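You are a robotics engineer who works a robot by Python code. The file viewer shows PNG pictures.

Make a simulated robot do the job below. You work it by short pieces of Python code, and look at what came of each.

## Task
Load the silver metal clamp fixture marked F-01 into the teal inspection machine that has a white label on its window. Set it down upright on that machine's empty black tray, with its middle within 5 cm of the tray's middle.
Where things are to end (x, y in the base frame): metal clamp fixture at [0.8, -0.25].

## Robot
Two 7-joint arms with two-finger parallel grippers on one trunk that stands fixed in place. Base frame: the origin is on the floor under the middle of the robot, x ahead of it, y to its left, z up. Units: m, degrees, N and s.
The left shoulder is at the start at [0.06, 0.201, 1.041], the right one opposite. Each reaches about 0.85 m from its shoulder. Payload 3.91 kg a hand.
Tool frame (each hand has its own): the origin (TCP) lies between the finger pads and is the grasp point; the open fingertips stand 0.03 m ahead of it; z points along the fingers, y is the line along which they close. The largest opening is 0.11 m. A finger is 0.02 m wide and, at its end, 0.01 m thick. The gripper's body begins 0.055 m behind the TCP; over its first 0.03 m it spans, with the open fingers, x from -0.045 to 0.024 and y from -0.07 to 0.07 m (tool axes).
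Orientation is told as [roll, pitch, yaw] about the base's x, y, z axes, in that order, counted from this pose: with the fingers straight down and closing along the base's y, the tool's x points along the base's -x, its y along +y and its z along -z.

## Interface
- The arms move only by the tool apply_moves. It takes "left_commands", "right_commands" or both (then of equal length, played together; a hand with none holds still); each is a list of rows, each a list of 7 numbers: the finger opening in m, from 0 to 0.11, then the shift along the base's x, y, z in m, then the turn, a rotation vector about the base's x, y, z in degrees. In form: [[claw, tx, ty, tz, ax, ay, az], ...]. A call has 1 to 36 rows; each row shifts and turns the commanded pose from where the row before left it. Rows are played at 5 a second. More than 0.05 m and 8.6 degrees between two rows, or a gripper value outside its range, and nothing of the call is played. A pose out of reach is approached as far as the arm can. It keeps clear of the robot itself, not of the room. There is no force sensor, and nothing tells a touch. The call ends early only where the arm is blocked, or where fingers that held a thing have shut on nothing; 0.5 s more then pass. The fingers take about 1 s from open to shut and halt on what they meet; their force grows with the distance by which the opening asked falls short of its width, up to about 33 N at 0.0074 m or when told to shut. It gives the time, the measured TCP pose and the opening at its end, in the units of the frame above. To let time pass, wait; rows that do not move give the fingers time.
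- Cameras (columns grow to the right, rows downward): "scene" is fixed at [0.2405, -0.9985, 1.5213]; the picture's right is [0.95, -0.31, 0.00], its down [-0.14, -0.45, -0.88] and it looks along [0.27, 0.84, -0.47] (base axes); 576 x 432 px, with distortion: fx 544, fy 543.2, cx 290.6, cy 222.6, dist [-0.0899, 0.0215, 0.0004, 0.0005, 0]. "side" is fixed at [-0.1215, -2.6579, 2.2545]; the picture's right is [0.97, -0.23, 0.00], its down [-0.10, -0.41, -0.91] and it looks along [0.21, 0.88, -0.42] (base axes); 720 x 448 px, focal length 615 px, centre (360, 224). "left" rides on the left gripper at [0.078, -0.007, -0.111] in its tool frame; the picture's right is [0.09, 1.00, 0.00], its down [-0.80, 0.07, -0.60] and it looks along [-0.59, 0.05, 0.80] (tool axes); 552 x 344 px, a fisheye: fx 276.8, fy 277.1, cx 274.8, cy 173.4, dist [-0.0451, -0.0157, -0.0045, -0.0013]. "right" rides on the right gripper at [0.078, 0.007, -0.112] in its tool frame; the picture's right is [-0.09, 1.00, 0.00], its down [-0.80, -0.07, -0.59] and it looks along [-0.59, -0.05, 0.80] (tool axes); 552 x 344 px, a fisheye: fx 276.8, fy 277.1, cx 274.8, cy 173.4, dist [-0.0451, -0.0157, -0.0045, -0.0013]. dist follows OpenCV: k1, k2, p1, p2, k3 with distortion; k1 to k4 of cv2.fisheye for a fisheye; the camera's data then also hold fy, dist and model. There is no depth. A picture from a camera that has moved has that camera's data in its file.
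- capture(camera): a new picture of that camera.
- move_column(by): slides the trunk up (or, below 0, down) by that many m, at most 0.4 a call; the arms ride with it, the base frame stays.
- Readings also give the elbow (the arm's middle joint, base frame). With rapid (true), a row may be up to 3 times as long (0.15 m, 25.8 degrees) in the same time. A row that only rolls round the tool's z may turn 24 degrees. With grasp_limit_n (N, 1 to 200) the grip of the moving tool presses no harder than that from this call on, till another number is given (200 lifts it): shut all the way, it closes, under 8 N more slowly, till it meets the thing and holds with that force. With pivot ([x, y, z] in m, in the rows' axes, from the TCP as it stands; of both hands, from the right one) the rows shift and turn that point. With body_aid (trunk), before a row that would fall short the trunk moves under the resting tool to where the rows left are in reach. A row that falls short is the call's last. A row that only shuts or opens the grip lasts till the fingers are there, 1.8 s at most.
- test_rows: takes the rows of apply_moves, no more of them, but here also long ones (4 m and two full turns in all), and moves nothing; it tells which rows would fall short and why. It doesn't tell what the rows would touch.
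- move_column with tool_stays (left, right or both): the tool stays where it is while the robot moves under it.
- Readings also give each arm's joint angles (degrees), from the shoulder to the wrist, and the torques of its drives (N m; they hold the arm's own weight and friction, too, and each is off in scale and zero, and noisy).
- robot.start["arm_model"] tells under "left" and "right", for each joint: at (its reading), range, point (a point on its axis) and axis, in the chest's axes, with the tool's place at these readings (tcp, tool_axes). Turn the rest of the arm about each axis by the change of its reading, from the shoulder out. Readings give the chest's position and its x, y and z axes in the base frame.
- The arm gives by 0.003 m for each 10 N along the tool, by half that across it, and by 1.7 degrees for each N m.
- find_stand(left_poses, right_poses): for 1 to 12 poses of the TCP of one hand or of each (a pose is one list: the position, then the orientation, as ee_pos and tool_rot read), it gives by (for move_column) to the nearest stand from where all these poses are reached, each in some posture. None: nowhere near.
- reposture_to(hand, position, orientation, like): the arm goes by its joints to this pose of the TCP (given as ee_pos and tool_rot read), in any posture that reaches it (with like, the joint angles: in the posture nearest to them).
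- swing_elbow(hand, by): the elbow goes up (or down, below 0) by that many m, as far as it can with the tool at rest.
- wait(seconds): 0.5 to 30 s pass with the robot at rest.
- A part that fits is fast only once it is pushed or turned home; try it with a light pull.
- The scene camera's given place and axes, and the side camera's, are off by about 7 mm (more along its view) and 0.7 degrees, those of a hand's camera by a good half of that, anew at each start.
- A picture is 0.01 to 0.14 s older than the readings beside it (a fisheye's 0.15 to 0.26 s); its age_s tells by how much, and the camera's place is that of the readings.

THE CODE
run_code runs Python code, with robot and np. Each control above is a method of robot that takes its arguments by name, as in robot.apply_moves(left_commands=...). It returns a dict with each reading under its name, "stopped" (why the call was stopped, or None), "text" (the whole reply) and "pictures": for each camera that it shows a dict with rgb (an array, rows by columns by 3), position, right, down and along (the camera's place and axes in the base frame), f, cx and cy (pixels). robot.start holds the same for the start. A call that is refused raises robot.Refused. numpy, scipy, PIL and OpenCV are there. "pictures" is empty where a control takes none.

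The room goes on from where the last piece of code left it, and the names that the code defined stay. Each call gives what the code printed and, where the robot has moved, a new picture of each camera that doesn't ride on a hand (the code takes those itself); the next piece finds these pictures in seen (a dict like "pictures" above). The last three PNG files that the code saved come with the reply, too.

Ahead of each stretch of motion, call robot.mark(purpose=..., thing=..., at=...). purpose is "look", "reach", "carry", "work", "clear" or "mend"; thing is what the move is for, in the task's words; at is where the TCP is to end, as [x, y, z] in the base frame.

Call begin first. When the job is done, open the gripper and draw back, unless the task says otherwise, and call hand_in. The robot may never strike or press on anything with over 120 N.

Request:
begin()

```text
The code runs in /workdir/runs/start0.
time: 0.0
left_ee_pos: [0.3274, 0.3499, 1.0633]
left_tool_rot: [-0.1, 0.0, 0.1]
left_grip_width: 0.1098
left_joint angles: [11.7, -5.2, -0.8, 108.5, -20.5, 73.2, -7.2]
left_joint torques: [-1.88, -4.98, 2.03, -5.91, -0.01, 0.07, 0.02]
left_elbow: [0.027, 0.3095, 1.3602]
right_ee_pos: [0.4914, -0.014, 1.0641]
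right_tool_rot: [-0.2, 0.1, -0.1]
right_grip_width: 0.1101
right_joint angles: [-42.9, 39.6, -21.0, 73.5, -5.0, 77.6, 26.9]
right_joint torques: [-3.87, -13.25, 1.32, -7.01, -0.16, 0.11, 0.12]
right_elbow: [0.2196, -0.1533, 1.3371]
trunk travel left (down, up): [-0.485, 0.105]
chest position: [0.0004, 0.0002, 1.0406]
chest axes: [[1.0, -0.0002, -0.0014], [0.0002, 1.0, -0.0009], [0.0014, 0.0009, 1.0]]
at 0 s; pictures: scene, side
```

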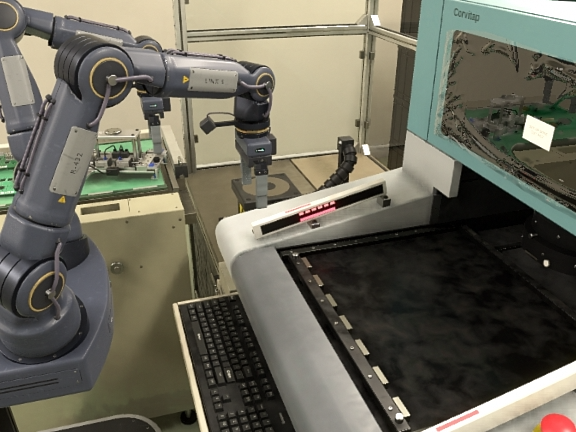

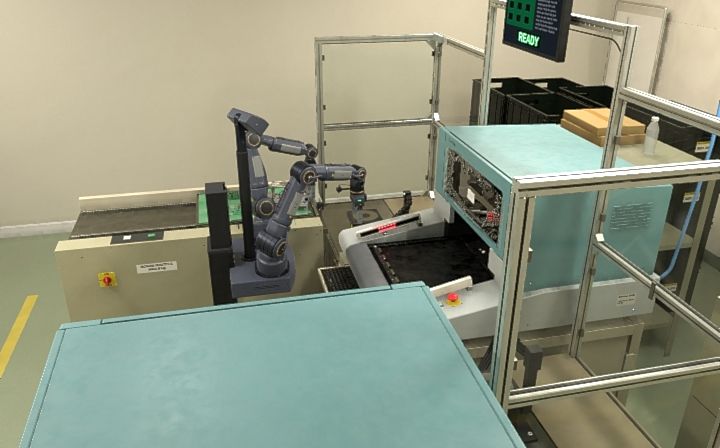

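```python
from PIL import Image
import cv2
P={}
for c in ['scene','side','left','right']:
    r=robot.capture(camera=c)
    P[c]=r['pictures'][c]
    print(c,{k:v for k,v in P[c].items() if k!='rgb'})
def save(img,name,s=2,box=None):
    im=Image.fromarray(np.asarray(img).astype(np.uint8))
    if box: im=im.crop(box)
    im=im.resize((int(im.width*s),int(im.height*s)),Image.LANCZOS); im.save(name)
save(P['left']['rgb'],'l.png');save(P['right']['rgb'],'r.png');save(P['scene']['rgb'],'s.png')
print(robot.start['arm_model'])
```

```text
scene {'position': array([ 0.2405, -0.9985,  1.5213]), 'right': array([ 0.952 , -0.3062,  0.    ]), 'down': array([-0.1443, -0.4486, -0.882 ]), 'along': array([ 0.2701,  0.8396, -0.4712]), 'f': 544.0, 'cx': 290.6, 'cy': 222.6, 'fy': 543.2, 'dist': array([-0.0899,  0.0215,  0.0004,  0.0005,  0.    ]), 'model': 'radial', 'age_s': 0.105}
side {'position': array([-0.1215, -2.6579,  2.2545]), 'right': array([ 0.9731, -0.2304,  0.    ]), 'down': array([-0.0971, -0.4102, -0.9068]), 'along': array([ 0.2089,  0.8824, -0.4216]), 'f': 615.4, 'cx': 360.0, 'cy': 224.0, 'age_s': 0.12}
left {'position': array([0.25  , 0.3436, 1.1758]), 'right': array([-8.850e-02,  9.961e-01, -4.000e-04]), 'down': array([0.8013, 0.0715, 0.594 ]), 'along': array([ 0.5917,  0.0522, -0.8045]), 'f': 276.8, 'cx': 274.8, 'cy': 173.4, 'fy': 277.1, 'dist': array([-0.0451, -0.0157, -0.0045, -0.0013]), 'model': 'fisheye', 'age_s': 0.225}
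right {'position': array([ 0.4132, -0.0053,  1.1756]), 'right': array([ 0.0888,  0.9961, -0.0026]), 'down': array([ 0.8011, -0.0699,  0.5945]), 'along': array([ 0.5919, -0.0549, -0.8041]), 'f': 276.8, 'cx': 274.8, 'cy': 173.4, 'fy': 277.1, 'dist': array([-0.0451, -0.0157, -0.0045, -0.0013]), 'model': 'fisheye', 'age_s': 0.208}
{'left': {'at': [11.75, -5.19, -0.85, 108.48, -20.53, 73.2, -7.22], 'range': [[-129.0, 129.0], [-84.0, 118.0], [-147.0, 147.0], [2.0, 152.0], [-164.0, 164.0], [-115.0, 115.0], [-172.0, 172.0]], 'point': [[0.0587, 0.1455, -0.1508], [0.0585, 0.2005, 0.0005], [0.0494, 0.2333, 0.096], [0.0281, 0.3098, 0.3189], [0.123, 0.3219, 0.2902], [0.3246, 0.3474, 0.2293], [0.3247, 0.3475, 0.1593]], 'axis': [[-0.0014, 0.3421, 0.9397], [-0.2031, 0.92, -0.3352], [0.0899, -0.3234, -0.942], [-0.2175, 0.9166, -0.3354], [-0.9503, -0.1204, 0.2871], [-0.1256, 0.9921, 0.0005], [-0.0019, -0.0008, 1.0]], 'slides': [False, False, False, False, False, False, False], 'tcp': [0.325, 0.3476, 0.0243], 'tool_axes': [[-1.0, 0.0002, -0.0019], [0.0002, 1.0, 0.0008], [0.0019, 0.0008, -1.0]]}, 'right': {'at': [-42.95, 39.65, -20.99, 73.54, -4.96, 77.58, 26.93], 'range': [[-129.0, 129.0], [-84.0, 118.0], [-147.0, 147.0], [2.0, 152.0], [-164.0, 164.0], [-115.0, 115.0], [-172.0, 172.0]], 'point': [[0.0587, -0.147, -0.151], [0.0585, -0.2023, 0.0001], [0.1057, -0.1877, 0.0887], [0.2159, -0.1537, 0.2953], [0.3029, -0.1096, 0.274], [0.4878, -0.0158, 0.2288], [0.4879, -0.0158, 0.1588]], 'axis': [[0.0014, 0.3437, -0.9391], [-0.6817, 0.6874, 0.2506], [0.4658, 0.1436, 0.8732], [-0.4344, 0.8968, 0.0842], [0.8713, 0.4421, -0.213], [-0.4525, 0.8918, -0.0003], [0.002, 0.0007, -1.0]], 'slides': [False, False, False, False, False, False, False], 'tcp': [0.4882, -0.0157, 0.0238], 'tool_axes': [[-1.0, 0.0005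, -0.002], [0.0005, 1.0, 0.0007], [0.002, 0.0007, -1.0]]}}
at 0 s; pictures: l.png, r.png, s.png
```

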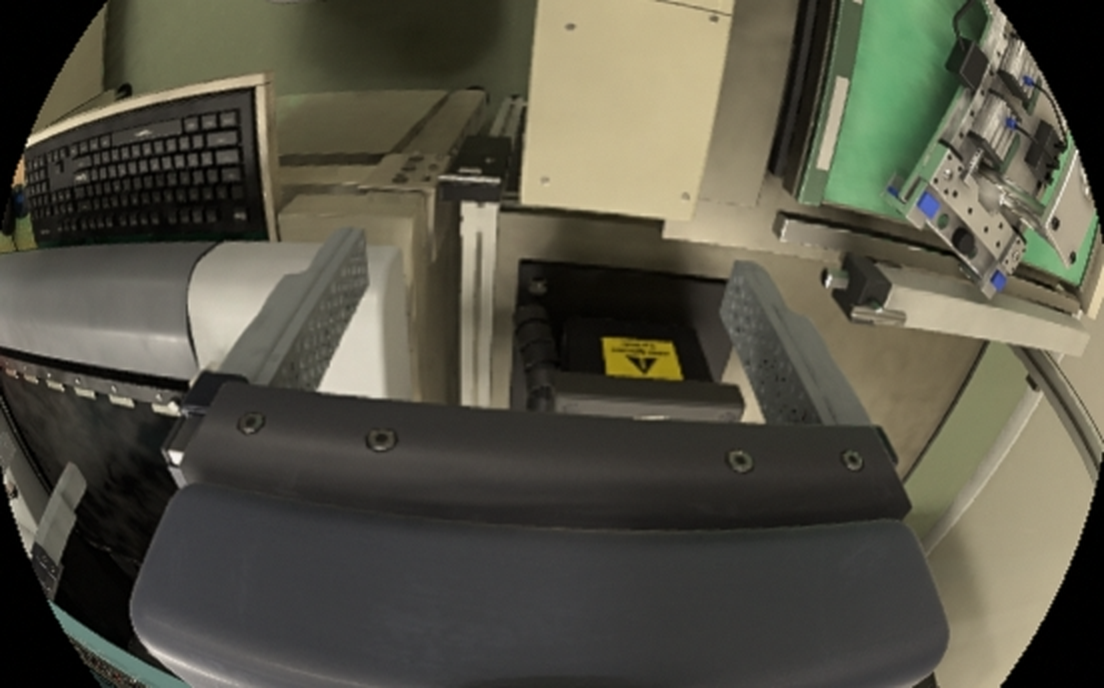

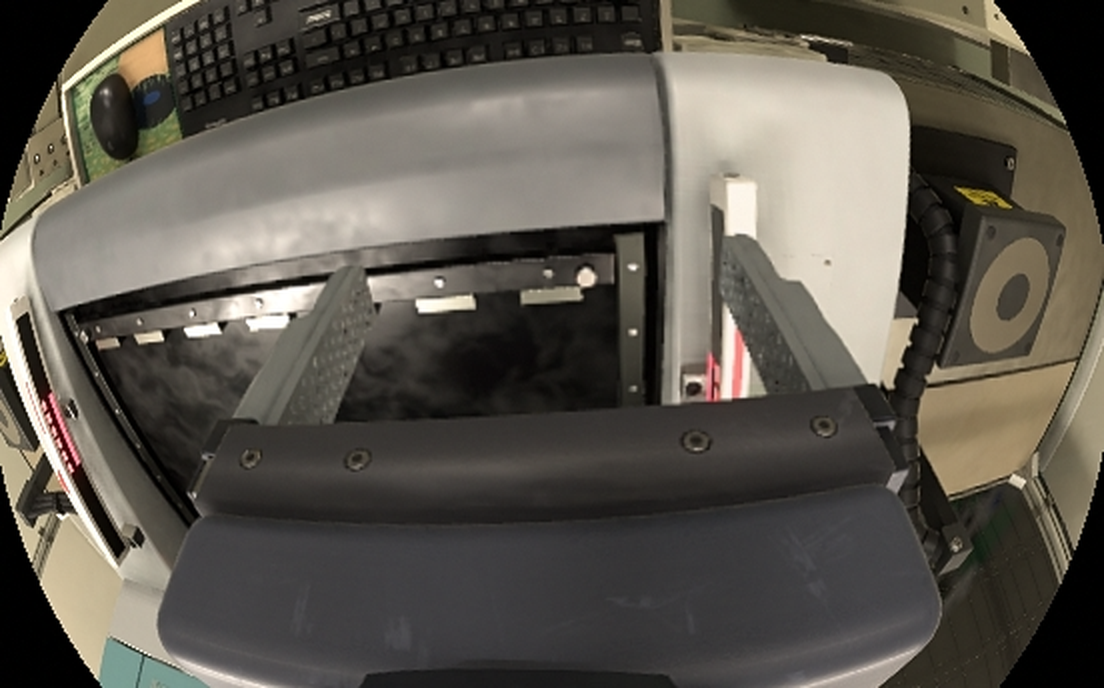

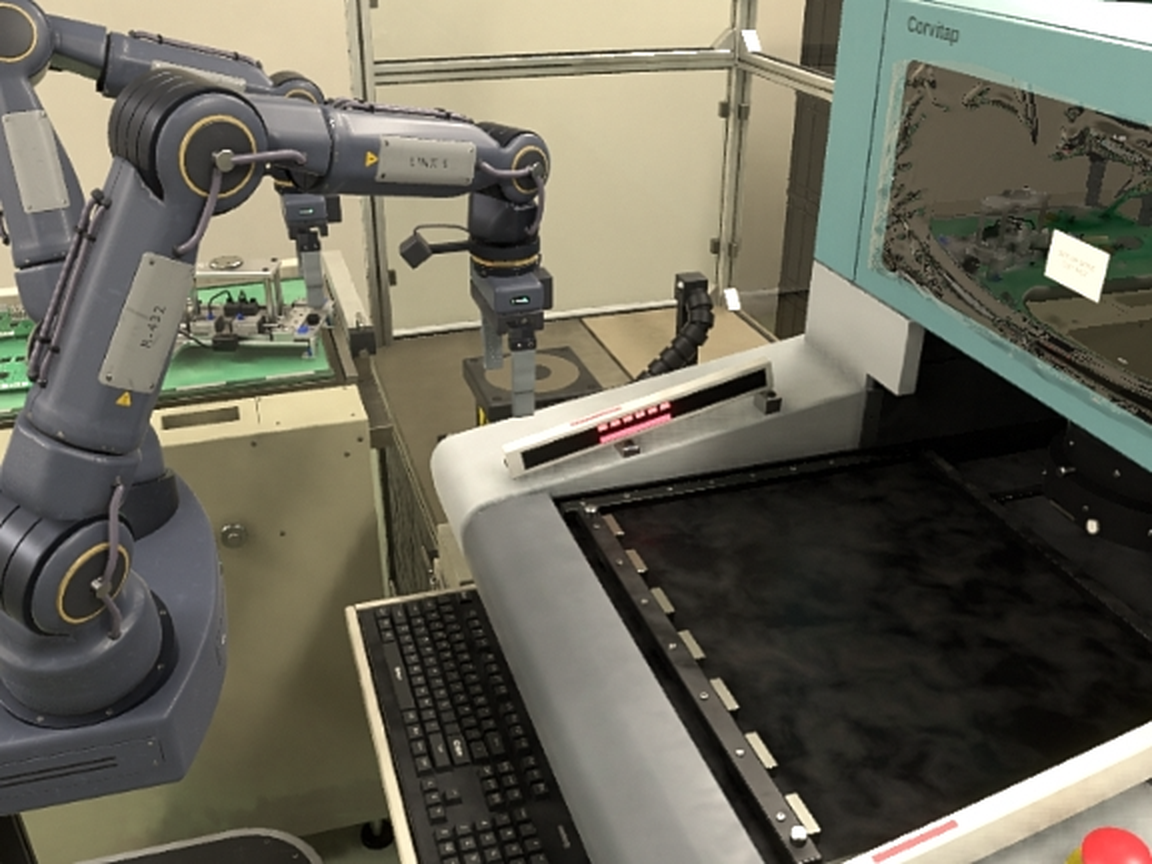

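```python
save(P['left']['rgb'],'l.png',6,(400,0,552,180));save(P['side']['rgb'],'r.png',7,(180,150,340,250));save(P['scene']['rgb'],'s.png',8,(60,100,200,220))
```

```text
at 0 s; pictures: l.png, r.png, s.png
```

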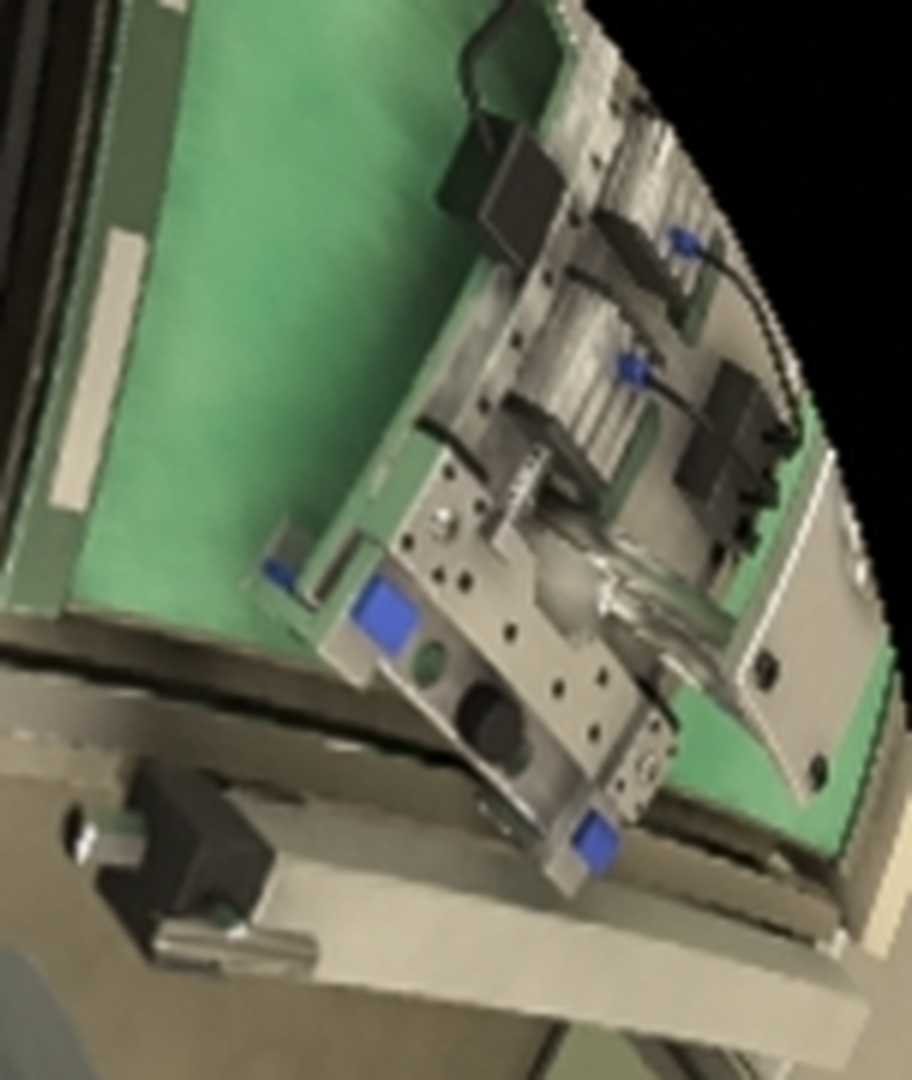

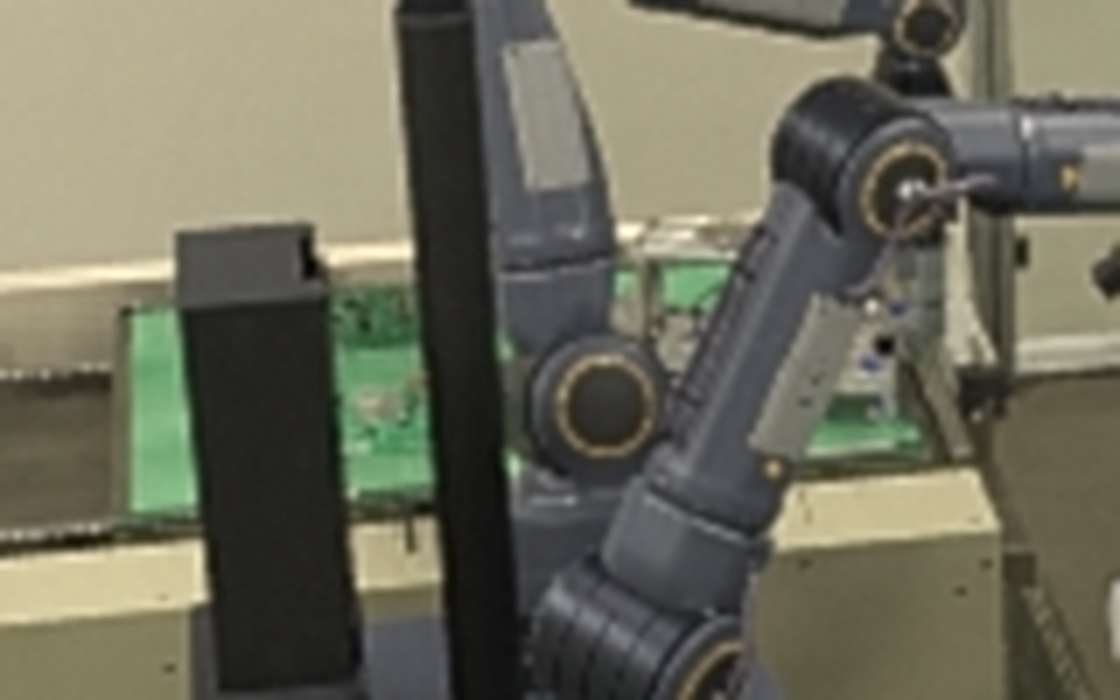

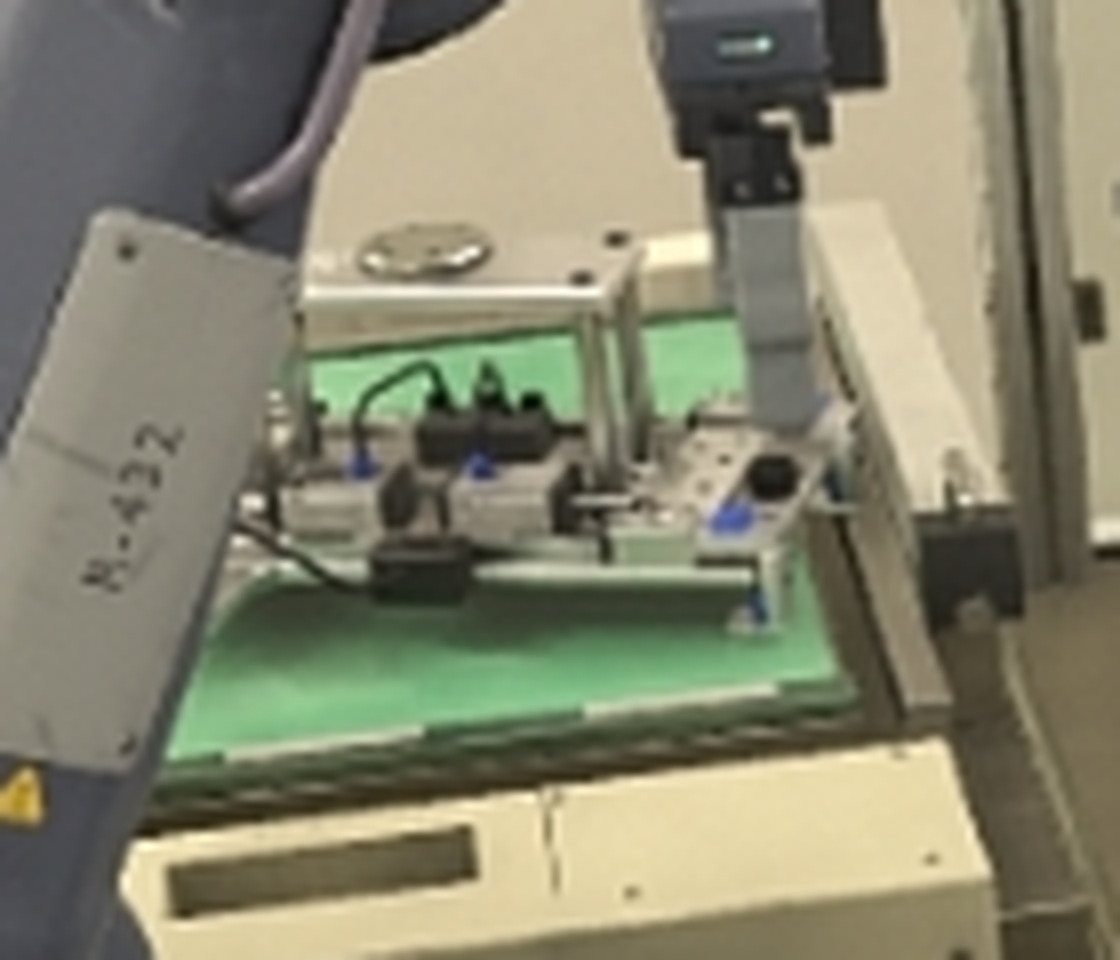

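```python
def ray(p,u,v):
    K=np.array([[p['f'],0,p['cx']],[0,p.get('fy',p['f']),p['cy']],[0,0,1]],float)
    pt=np.array([[[u,v]]],float)
    m=p.get('model')
    if m=='fisheye':
        xd=np.array([(u-K[0,2])/K[0,0],(v-K[1,2])/K[1,1]]); td=np.linalg.norm(xd); k=p['dist']
        from scipy.optimize import brentq
        g=lambda t:t*(1+k[0]*t**2+k[1]*t**4+k[2]*t**6+k[3]*t**8)-td
        t=brentq(g,0,1.3) if td>1e-9 else 0
        d=np.r_[np.sin(t)*xd/max(td,1e-9),np.cos(t)]
    elif m=='radial':
        x=cv2.undistortPoints(pt,K,np.array(p['dist'],float))[0,0]; d=np.r_[x,1]
    else:
        d=np.array([(u-K[0,2])/K[0,0],(v-K[1,2])/K[1,1],1])
    w=d[0]*p['right']+d[1]*p['down']+d[2]*p['along']
    return np.array(p['position']),w/np.linalg.norm(w)
def proj(p,X):
    X=np.array(X,float)-p['position']; c=np.array([X@p['right'],X@p['down'],X@p['along']])
    m=p.get('model'); fy=p.get('fy',p['f'])
    if m=='fisheye':
        r=np.hypot(c[0],c[1]); t=np.arctan2(r,c[2]);k=p['dist']
        td=t*(1+k[0]*t**2+k[1]*t**4+k[2]*t**6+k[3]*t**8); x=c[:2]/max(r,1e-9)*td
    else:
        x=c[:2]/c[2]
        if m=='radial':
            k=p['dist'];r2=x@x
            x=x*(1+k[0]*r2+k[1]*r2**2)+np.array([2*k[2]*x[0]*x[1]+k[3]*(r2+2*x[0]**2),k[2]*(r2+2*x[1]**2)+2*k[3]*x[0]*x[1]])
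    return np.array([p['cx']+p['f']*x[0],p['cy']+fy*x[1]])
def tri(*rs):
    A=np.zeros((3,3));b=np.zeros(3)
    for o,d in rs:
        M=np.eye(3)-np.outer(d,d);A+=M;b+=M@o
    X=np.linalg.solve(A,b)
    return X.round(4),[round(float(np.linalg.norm(np.cross(X-o,d))),4) for o,d in rs]
def onz(p,u,v,z):
    o,d=ray(p,u,v); return (o+d*(z-o[2])/d[2]).round(4)
def zl(u,v): return ray(P['left'],400+(u)/6-0.5,(v)/6-0.5)
def zs(u,v): return ray(P['scene'],60+u/8-0.5,100+v/8-0.5)
for n,a,b in [('hole near',(766,668),(581,277)),('hole far',(818,772),(617,239)),('blue near',(385,615),(731,519)),('black knob',(490,718),(773,472)),('blue fit1',(634,367),(481,465)),('blue fit2',(684,242),(361,465)),('foot blue',(278,573),(757,608)),('corner near',(737,677),(603,290)),('corner far',(805,800),(645,236)),('pallet corner',(65,605),(840,678))]:
    print(n,tri(zl(*a),zs(*b)))
# tray
for n,a,b in [('knob',(586,276),(591,510)),('clip1',(551,296),(613,524)),('clip2',(445,304),(637,560)),]:
    print(n,tri(ray(P['right'],a[0]/2-.5,a[1]/2-.5),ray(P['scene'],b[0]/2-.5,b[1]/2-.5)))
save(P['side']['rgb'],'r.png',5,(300,110,540,330))
```

```text
hole near (array([0.2685, 0.6011, 1.0034]), [0.0066, 0.0066])
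hole far (array([0.2821, 0.6275, 1.0085]), [0.0051, 0.0051])
blue near (array([0.3103, 0.5817, 0.9091]), [0.0058, 0.0058])
black knob (array([0.3281, 0.6276, 0.9082]), [0.0037, 0.0037])
blue fit1 (array([0.2259, 0.6365, 0.9193]), [0.0099, 0.0099])
blue fit2 (array([0.1828, 0.6624, 0.9125]), [0.0124, 0.0124])
foot blue (array([0.3162, 0.5761, 0.8742]), [0.0065, 0.0065])
corner near (array([0.2748, 0.5991, 0.9981]), [0.0056, 0.0056])
corner far (array([0.2907, 0.6281, 1.0077]), [0.0032, 0.0032])
pallet corner (array([0.3405, 0.5297, 0.8612]), [0.0057, 0.0057])
knob (array([5.754e-01, 8.000e-04, 8.784e-01]), [0.0034, 0.0034])
clip1 (array([ 0.5935, -0.0223,  0.8698]), [0.003, 0.003])
clip2 (array([ 0.5957, -0.0932,  0.866 ]), [0.0026, 0.0026])
at 0 s; pictures: r.png
```

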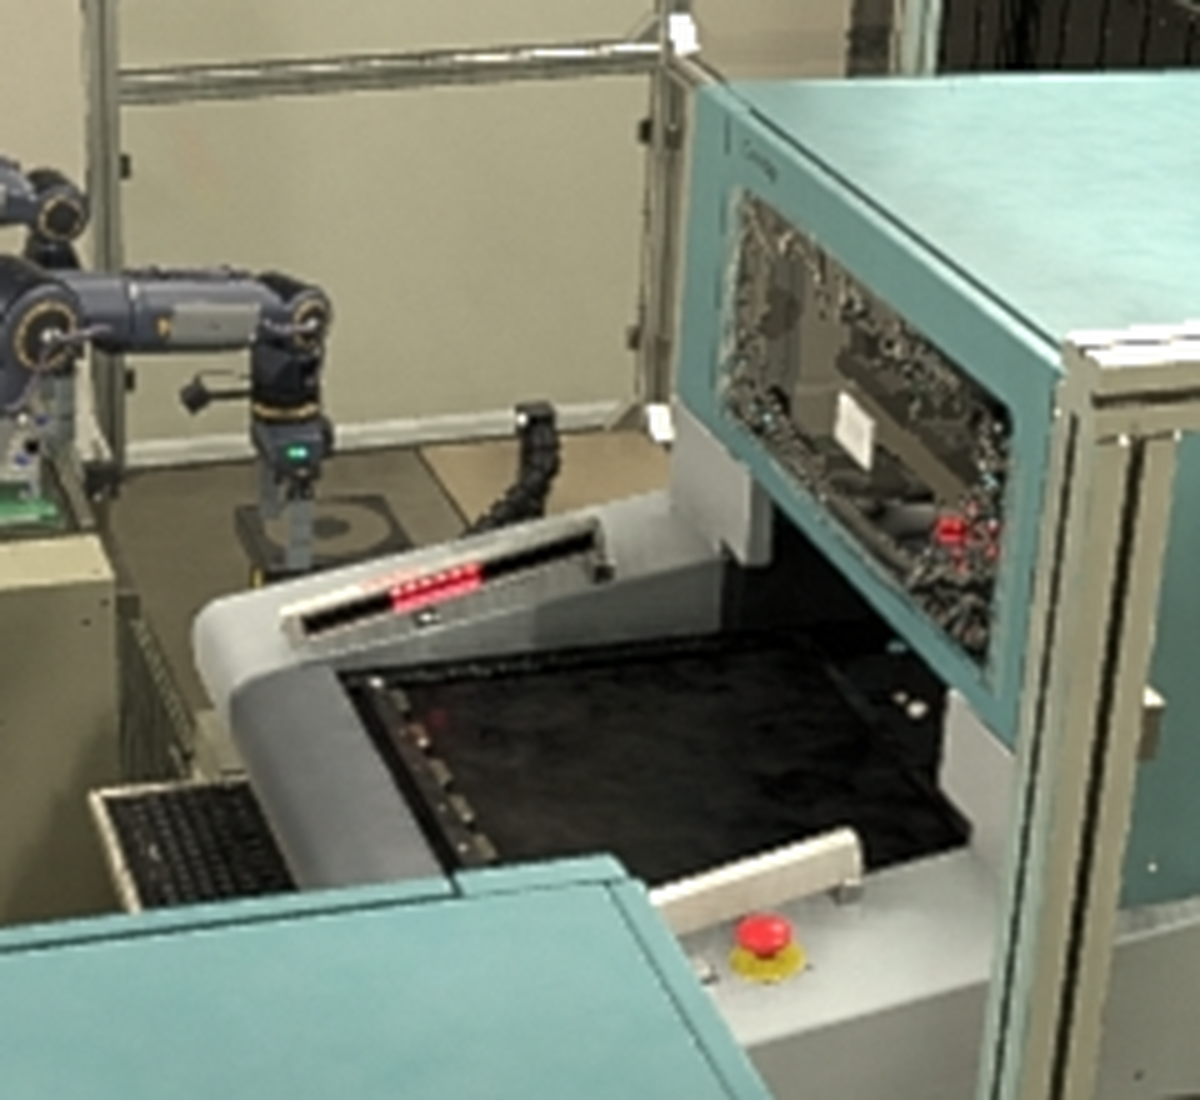

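```python
def sd(u,v): return ray(P['side'],300+u/5-.5,110+v/5-.5)
def sc(u,v): return ray(P['scene'],u/2-.5,v/2-.5)
def rr(u,v): return ray(P['right'],u/2-.5,v/2-.5)
for n,a,b in [('knob',(376,682),(591,510)),('label TL',(840,390),(1054,229)),('label BR',(870,470),(1099,303)),('hood left low',(677,398),(814,260)),('grey block low',(752,566),(900,396)),('grey block top',(750,463),(909,321)),('curtain far top',(603,521),(771,363)),('curtain near top',(283,611),(504,446)),('tray far corner',(790,634),(930,452)),('estop',(765,928),(1115,845)),('window TL',(742,188),(910,60)),('kbd corner',(90,792),(347,607)),('rhand led',(297,453),(520,300))]:
    print(n,tri(sd(*a),sc(*b)))
print('curtain near',tri(rr(712,178),sc(504,446)))
for z in [0.85,0.86,0.87]:
    print(z,[onz(P['scene'],u/2-.5,v/2-.5,z) for u,v in [(930,458),(1150,640),(612,512),(820,835)]])
save(P['scene']['rgb'].astype(float).__truediv__(255).__pow__(0.5)*255,'s.png',3,(230,150,576,432))
```

```text
knob (array([0.6312, 0.1788, 0.7616]), [0.0004, 0.0004])
label TL (array([ 0.9663, -0.2017,  1.2209]), [0.0084, 0.0084])
label BR (array([ 0.9725, -0.2699,  1.1696]), [0.0092, 0.0092])
hood left low (array([0.9749, 0.2448, 1.0429]), [0.012, 0.012])
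grey block low (array([0.9972, 0.0472, 0.9278]), [0.0087, 0.0087])
grey block top (array([0.9773, 0.024 , 1.0475]), [0.002, 0.002])
curtain far top (array([0.8707, 0.1572, 0.9438]), [0.0085, 0.0085])
curtain near top (array([0.6118, 0.564 , 0.6671]), [0.0055, 0.0055])
tray far corner (array([1.0331, 0.0175, 0.8582]), [0.0075, 0.0075])
estop (array([ 0.7603, -0.6128,  0.9133]), [0.0047, 0.0047])
window TL (array([0.9499, 0.0384, 1.3404]), [0.0096, 0.0096])
kbd corner (array([0.3045, 0.141 , 0.6955]), [0.0098, 0.0098])
rhand led (array([ 0.4042, -0.3875,  1.2827]), [0.0077, 0.0077])
curtain near (array([0.4916, 0.0594, 0.9442]), [0.0037, 0.0037])
0.85 [array([1.044, 0.029, 0.85 ]), array([ 1.0402, -0.3687,  0.85  ]), array([0.6083, 0.0303, 0.85  ]), array([ 0.6042, -0.4823,  0.85  ])]
0.86 [array([1.032 , 0.0137, 0.86  ]), array([ 1.0283, -0.3781,  0.86  ]), array([0.6028, 0.015 , 0.86  ]), array([ 0.5988, -0.49  ,  0.86  ])]
0.87 [array([ 1.02  , -0.0016,  0.87  ]), array([ 1.0163, -0.3875,  0.87  ]), array([ 5.973e-01, -3.000e-04,  8.700e-01]), array([ 0.5933, -0.4977,  0.87  ])]
at 0 s; pictures: s.png
```

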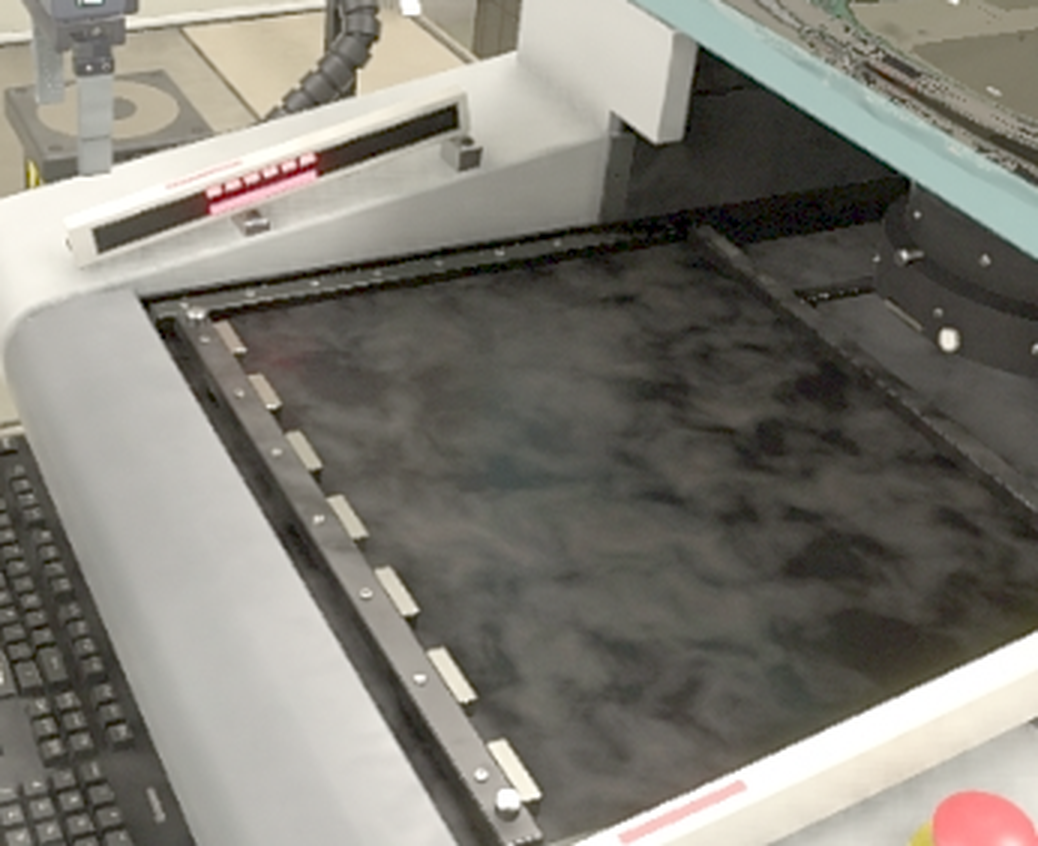

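```python
from scipy.spatial.transform import Rotation as Rot, Slerp
R0=np.diag([-1.,1,-1])
def Rm(rpy): return Rot.from_euler('xyz',rpy,degrees=True)
def ori(tilt,head): return [0,-tilt,head]
print((Rm(ori(60,-30)).as_matrix()@R0).T.round(2))
sh=np.array([0.06,0.201]); T=np.array([0.8,-0.25]); u=(T-sh)/np.linalg.norm(T-sh)
for tilt in [45,55,60,65,70,80]:
    out=[]
    for D in [0.78,0.79,0.80,0.81,0.82,0.83,0.84,0.85]:
        p=sh+u*D
        r=robot.find_stand(left_poses=[[p[0],p[1],1.0]+ori(tilt,-31.4)])
        out.append((D,r.get('by')))
    print(tilt,out)
print(r['text'])
for tilt in [45,60,70]:
    print(robot.find_stand(left_poses=[[0.21,0.645,1.0]+ori(tilt,-28)])['text'])
```

```text
[[-0.43  0.25 -0.87]
 [ 0.5   0.87  0.  ]
 [ 0.75 -0.43 -0.5 ]]
45 [(0.78, None), (0.79, None), (0.8, None), (0.81, None), (0.82, None), (0.83, None), (0.84, None), (0.85, None)]
55 [(0.78, None), (0.79, None), (0.8, None), (0.81, None), (0.82, None), (0.83, None), (0.84, None), (0.85, None)]
60 [(0.78, None), (0.79, None), (0.8, None), (0.81, None), (0.82, None), (0.83, None), (0.84, None), (0.85, None)]
65 [(0.78, None), (0.79, None), (0.8, None), (0.81, None), (0.82, None), (0.83, None), (0.84, None), (0.85, None)]
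70 [(0.78, None), (0.79, None), (0.8, None), (0.81, None), (0.82, None), (0.83, None), (0.84, None), (0.85, None)]
80 [(0.78, 0.1), (0.79, 0.1), (0.8, 0.1), (0.81, None), (0.82, None), (0.83, None), (0.84, None), (0.85, None)]
by: None
by: 0.0
by: 0.0
by: 0.0
at 0 s; pictures: scene, side
```

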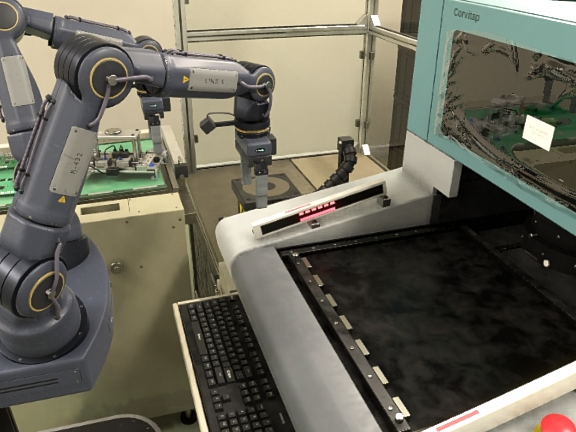

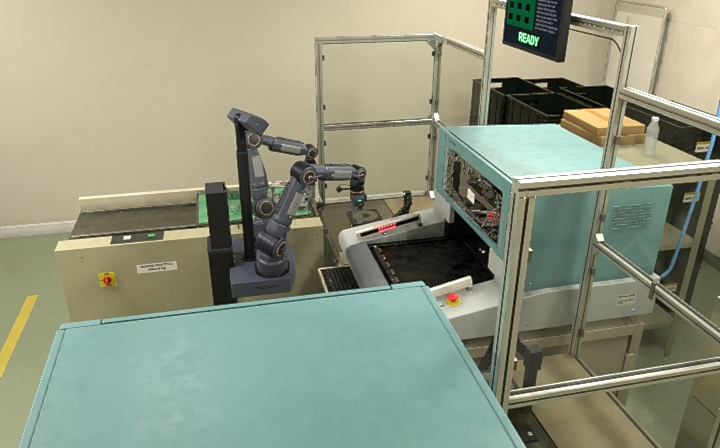

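```python
from scipy.optimize import least_squares
AM=robot.start['arm_model']
def fk(h,q,cz=1.0406):
    m=AM[h]; R=np.eye(3); t=np.zeros(3); pts=[]
    for i in range(7):
        a=np.array(m['axis'][i]);a/=np.linalg.norm(a);p=np.array(m['point'][i])
        pts.append(R@p+t)
        Ri=Rot.from_rotvec(a*np.radians(q[i]-m['at'][i])).as_matrix()
        t=R@(p-Ri@p)+t; R=R@Ri
    o=np.array([0,0,cz])
    return R@np.array(m['tcp'])+t+o, R@np.array(m['tool_axes']).T, np.array(pts)+o
for q4 in [2,10,15,20,30,40]:
    _,_,pts=fk('left',[0,90,0,q4,0,0,0]); print(q4,np.linalg.norm(pts[5]-pts[1]))
for tilt in [45,55,60,65,70,80]:
    out=[]
    for D in [0.76,0.78,0.79,0.80,0.81,0.82,0.83,0.84,0.85]:
        p=sh+u*D
        r=robot.find_stand(left_poses=[[p[0],p[1],1.0]+ori(tilt,-31.4)],right_poses=[[0.3,-0.45,1.1,0,0,0]])
        out.append((D,r.get('by')))
    print(tilt,out)
for tilt in [45,60,70,80]:
    out=[]
    for D in [0.76,0.78,0.79,0.80,0.81,0.82,0.83,0.84,0.85]:
        p=sh+np.array([np.cos(.3),np.sin(.3)])*D
        r=robot.find_stand(left_poses=[[p[0],p[1],1.0]+ori(tilt,np.degrees(.3))])
        out.append((D,r.get('by')))
    print('free',tilt,out)
for tilt in [20,30,35,40,45,60]:
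    print('right',tilt,robot.find_stand(right_poses=[[0.8,-0.25,1.0]+ori(tilt,-4)])['text'])
```

```text
2 0.6499252434453431
10 0.6475548423882072
15 0.6444725074298472
20 0.6401654133430185
30 0.6279122373127254
40 0.6108890664426063
45 [(0.76, None), (0.78, None), (0.79, None), (0.8, None), (0.81, None), (0.82, None), (0.83, None), (0.84, None), (0.85, None)]
55 [(0.76, None), (0.78, None), (0.79, None), (0.8, None), (0.81, None), (0.82, None), (0.83, None), (0.84, None), (0.85, None)]
60 [(0.76, None), (0.78, None), (0.79, None), (0.8, None), (0.81, None), (0.82, None), (0.83, None), (0.84, None), (0.85, None)]
65 [(0.76, None), (0.78, None), (0.79, None), (0.8, None), (0.81, None), (0.82, None), (0.83, None), (0.84, None), (0.85, None)]
70 [(0.76, None), (0.78, None), (0.79, None), (0.8, None), (0.81, None), (0.82, None), (0.83, None), (0.84, None), (0.85, None)]
80 [(0.76, 0.1), (0.78, 0.1), (0.79, 0.1), (0.8, 0.1), (0.81, None), (0.82, None), (0.83, None), (0.84, None), (0.85, None)]
free 45 [(0.76, 0.1), (0.78, None), (0.79, None), (0.8, None), (0.81, None), (0.82, None), (0.83, None), (0.84, None), (0.85, None)]
free 60 [(0.76, 0.0), (0.78, 0.0), (0.79, 0.0), (0.8, None), (0.81, None), (0.82, None), (0.83, None), (0.84, None), (0.85, None)]
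free 70 [(0.76, 0.0), (0.78, 0.0), (0.79, 0.0), (0.8, 0.0), (0.81, None), (0.82, None), (0.83, None), (0.84, None), (0.85, None)]
free 80 [(0.76, 0.0), (0.78, 0.0), (0.79, 0.0), (0.8, 0.0), (0.81, 0.0), (0.82, None), (0.83, None), (0.84, None), (0.85, None)]
right 20 by: None
right 30 by: None
right 35 by: None
right 40 by: 0.1
right 45 by: 0.1
right 60 by: 0.0
at 0 s; pictures: scene, side
```

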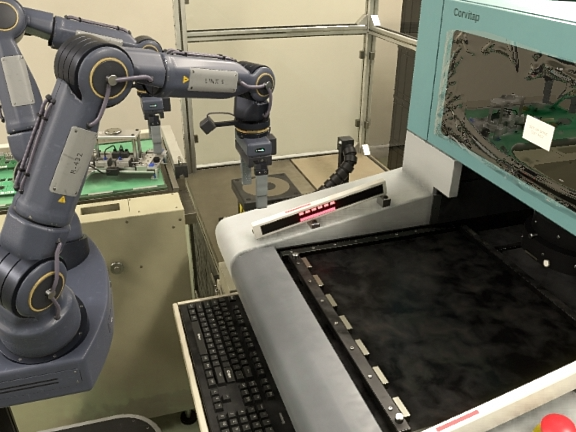

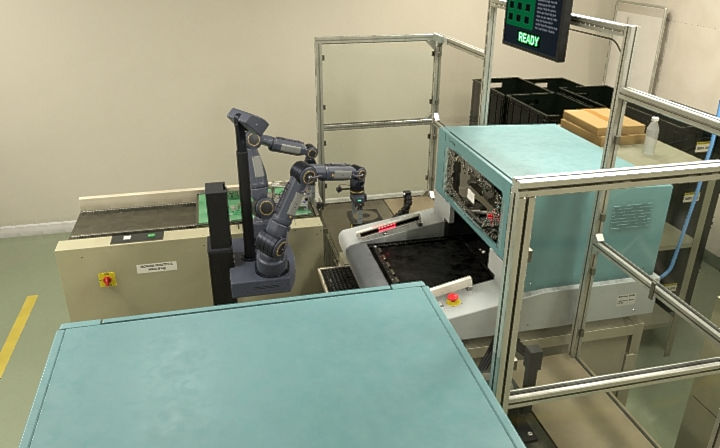

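```python
S=robot.capture(camera='scene')
def cur(h,S_=None):
    s=S_ or S
    return np.array(s[h+'_ee_pos'],float),Rm(s[h+'_tool_rot'])
def longrows(p,R,wps):
    rows=[]
    for g,p1,o in wps:
        R1=o if isinstance(o,Rot) else Rm(o); p1=np.array(p1,float)
        rows.append([g]+list(p1-p)+list((R1*R.inv()).as_rotvec(degrees=True))); p,R=p1,R1
    return [[float(x) for x in r] for r in rows]
for tilt in [60,70]:
  for D in [0.78,0.80,0.81,0.82,0.83,0.84]:
    p=sh+u*D
    L=longrows(*cur('left'),[(0.11,[0.21,0.645,1.0],ori(tilt,-28)),(0.11,[0.21,0.645,1.12],ori(tilt,-28)),(0.11,[0.6,0.3,1.15],ori(tilt,-28)),(0.11,[p[0]-.03,p[1]+.02,1.05],ori(tilt,-31)),(0.11,[p[0],p[1],1.0],ori(tilt,-31))])
    Rr=longrows(*cur('right'),[(0.11,[0.35,-0.4,1.1],[0,0,0])]*5)
    r=robot.test_rows(left_commands=L,right_commands=Rr)
    print(tilt,D,r['text'])
```

```text
Traceback (most recent call last):
  File "code7", line 15, in <module>
    L=longrows(*cur('left'),[(0.11,[0.21,0.645,1.0],ori(tilt,-28)),(0.11,[0.21,0.645,1.12],ori(tilt,-28)),(0.11,[0.6,0.3,1.15],ori(tilt,-28)),(0.11,[p[0]-.03,p[1]+.02,1.05],ori(tilt,-31)),(0.11,[p[0],p[1],1.0],ori(tilt,-31))])
                ~~~^^^^^^^^
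  File "code7", line 5, in cur
    return np.array(s[h+'_ee_pos'],float),Rm(s[h+'_tool_rot'])
                    ~^^^^^^^^^^^^^
KeyError: 'left_ee_pos'
at 0 s; pictures: none, as the robot has not moved
```

```python
S=robot.start
for tilt in [60,70]:
  for D in [0.78,0.80,0.81,0.82,0.83,0.84]:
    p=sh+u*D
    L=longrows(*cur('left'),[(0.11,[0.21,0.645,1.0],ori(tilt,-28)),(0.11,[0.21,0.645,1.12],ori(tilt,-28)),(0.11,[0.6,0.3,1.15],ori(tilt,-28)),(0.11,[p[0]-.03,p[1]+.02,1.05],ori(tilt,-31)),(0.11,[p[0],p[1],1.0],ori(tilt,-31))])
    Rr=longrows(*cur('right'),[(0.11,[0.35,-0.4,1.1],[0,0,0])]*5)
    r=robot.test_rows(left_commands=L,right_commands=Rr)
    print(tilt,D,r['text'])
```

```text
60 0.78 every row is in reach
60 0.8 every row is in reach
60 0.81 every row is in reach
60 0.82 every row is in reach
60 0.83 left hand would fall short: row 5 (row 5: joint 4 at its end (1 is at the shoulder); short by 0.008 m and 0.0 degrees; no clear posture reaches the last pose from here; with body_aid the robot looks for a place from which the rows are in reach)
60 0.84 left hand would fall short: row 5 (row 5: joint 4 at its end (1 is at the shoulder); short by 0.03 m and 0.0 degrees; no clear posture reaches the last pose from here; with body_aid the robot looks for a place from which the rows are in reach)
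70 0.78 every row is in reach
70 0.8 every row is in reach
70 0.81 every row is in reach
70 0.82 every row is in reach
70 0.83 every row is in reach
70 0.84 every row is in reach
at 0 s; pictures: scene, side
```

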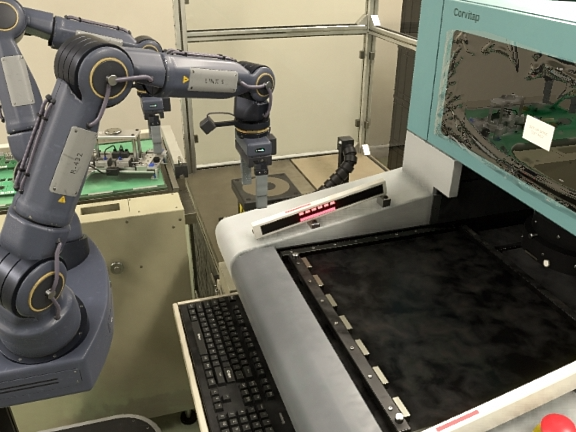

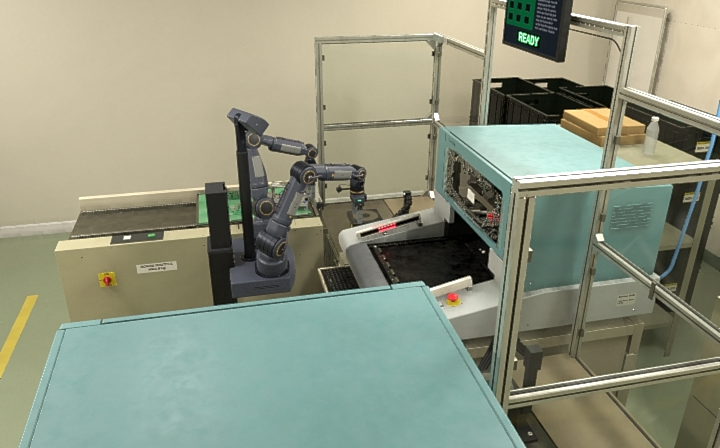

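```python
from scipy.interpolate import PchipInterpolator, CubicSpline
from scipy.spatial.transform import RotationSpline
CMD={h:list(cur(h,robot.start)) for h in ['left','right']}
def path(p,R,wps,g0,step=0.035,astep=6.5,n=None,ease=True):
    ps=[np.array(p,float)]+[np.array(w[1],float) for w in wps]
    Rs=[R]+[w[2] if isinstance(w[2],Rot) else Rm(w[2]) for w in wps]
    gs=[g0]+[w[0] for w in wps]
    s=[0]
    for i in range(1,len(ps)):
        s.append(s[-1]+max(np.linalg.norm(ps[i]-ps[i-1])/step,np.degrees((Rs[i]*Rs[i-1].inv()).magnitude())/astep,1e-3))
    s=np.array(s); pi=PchipInterpolator(s,np.array(ps))
    rv=np.array([(r*Rs[0].inv()).as_rotvec() for r in Rs]); ri=PchipInterpolator(s,rv)
    if n is None: n=int(np.ceil(s[-1]))+(2 if ease else 0)
    w=np.ones(n)
    if ease and n>=4: w[0]=w[-1]=0.35; w[1]=w[-2]=0.75
    t=np.r_[0,np.cumsum(w)]/w.sum()*s[-1]
    rows=[]
    for a,b in zip(t[:-1],t[1:]):
        b=min(b,s[-1])
        dR=Rot.from_rotvec(ri(b))*Rot.from_rotvec(ri(a)).inv()
        rows.append([float(np.interp(b,s,gs))]+[float(x) for x in pi(b)-pi(a)]+[float(x) for x in dR.as_rotvec(degrees=True)])
    return rows
def chk(rows):
    a=np.array(rows); return len(rows),np.linalg.norm(a[:,1:4],axis=1).max().round(4),np.linalg.norm(a[:,4:],axis=1).max().round(2)
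def adv(h,rows):
    for r in rows:
        CMD[h][0]=CMD[h][0]+np.array(r[1:4]); CMD[h][1]=Rot.from_rotvec(r[4:],degrees=True)*CMD[h][1]
def go(L=None,Rr=None,**kw):
    global S
    a={}
    if L: a['left_commands']=L
    if Rr: a['right_commands']=Rr
    S=robot.apply_moves(**a,**kw)
    if L: adv('left',L)
    if Rr: adv('right',Rr)
    print(S['text']); return S
L=path(*CMD['left'],[(0.11,[0.135,0.54,1.15],[0,0,-10])],0.11)
print(chk(L)); t=robot.test_rows(left_commands=L)['text'];print(t)
if 'every row' in t:
    robot.mark(purpose='reach',thing='metal clamp fixture F-01',at=[0.135,0.54,1.15])
    go(L)
    A=robot.capture(camera='left')['pictures']['left']; save(A['rgb'],'l.png',2.5)
```

```text
(11, np.float64(0.0309), np.float64(1.1))
every row is in reach
time: 3.2
left_ee_pos: [0.1349, 0.539, 1.1515]
left_tool_rot: [-0.1, 0.3, -10.0]
left_grip_width: 0.1098
left_joint angles: [19.8, -18.1, -32.8, 88.2, -21.9, 90.5, -66.1]
left_joint torques: [0.28, -2.03, 2.77, -5.9, -0.07, 0.11, 0.03]
left_elbow: [-0.0404, 0.2758, 1.3553]
right_ee_pos: [0.4911, -0.0135, 1.0644]
right_tool_rot: [-0.2, 0.2, -0.1]
right_grip_width: 0.1101
right_joint angles: [-42.9, 39.8, -21.0, 73.4, -4.9, 77.8, 26.9]
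right_joint torques: [-4.17, -12.77, 1.31, -7.03, -0.21, 0.12, 0.18]
right_elbow: [0.2174, -0.1516, 1.3367]
left joints allow a turn about the tool's z of: [130.0, -250.0]
trunk travel left (down, up): [-0.485, 0.105]
chest position: [-0.0001, 0.0004, 1.0406]
chest axes: [[1.0, 0.0, -0.001], [0.0, 1.0, -0.001], [0.001, 0.001, 1.0]]
at 3 s; pictures: scene, side, l.png
```

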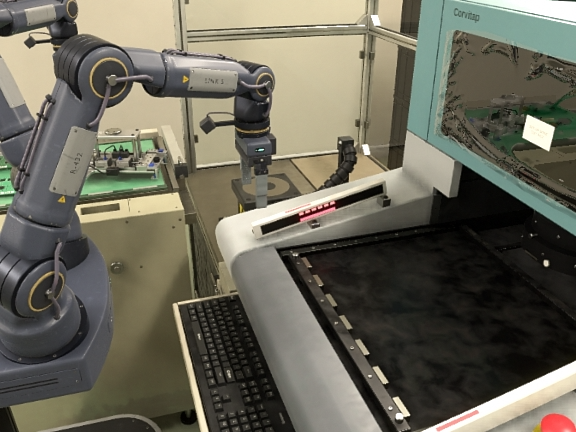

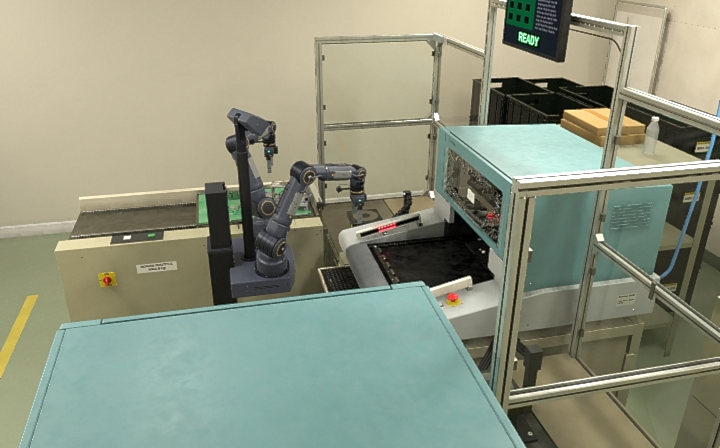

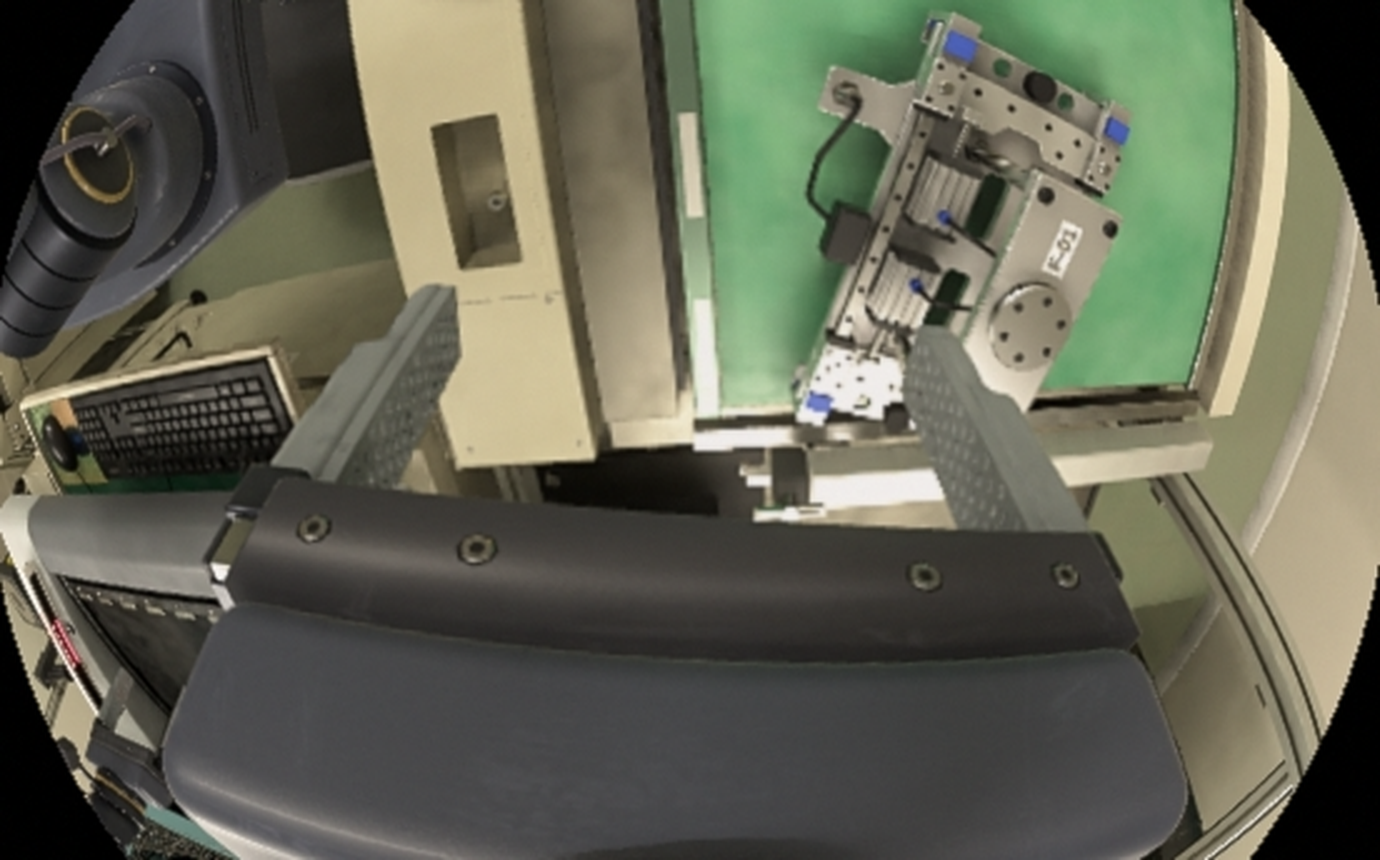

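```python
def avg(c,n=6):
    ps=[robot.capture(camera=c)['pictures'][c] for _ in range(n)]
    p=dict(ps[-1]); p['rgb']=np.mean([q['rgb'] for q in ps],0); return p
A=avg('left'); SC=avg('scene')
save(A['rgb'],'l.png',6,(300,0,480,180)); save(SC['rgb'],'s.png',10,(80,110,180,200))
```

```text
at 3 s; pictures: l.png, s.png
```

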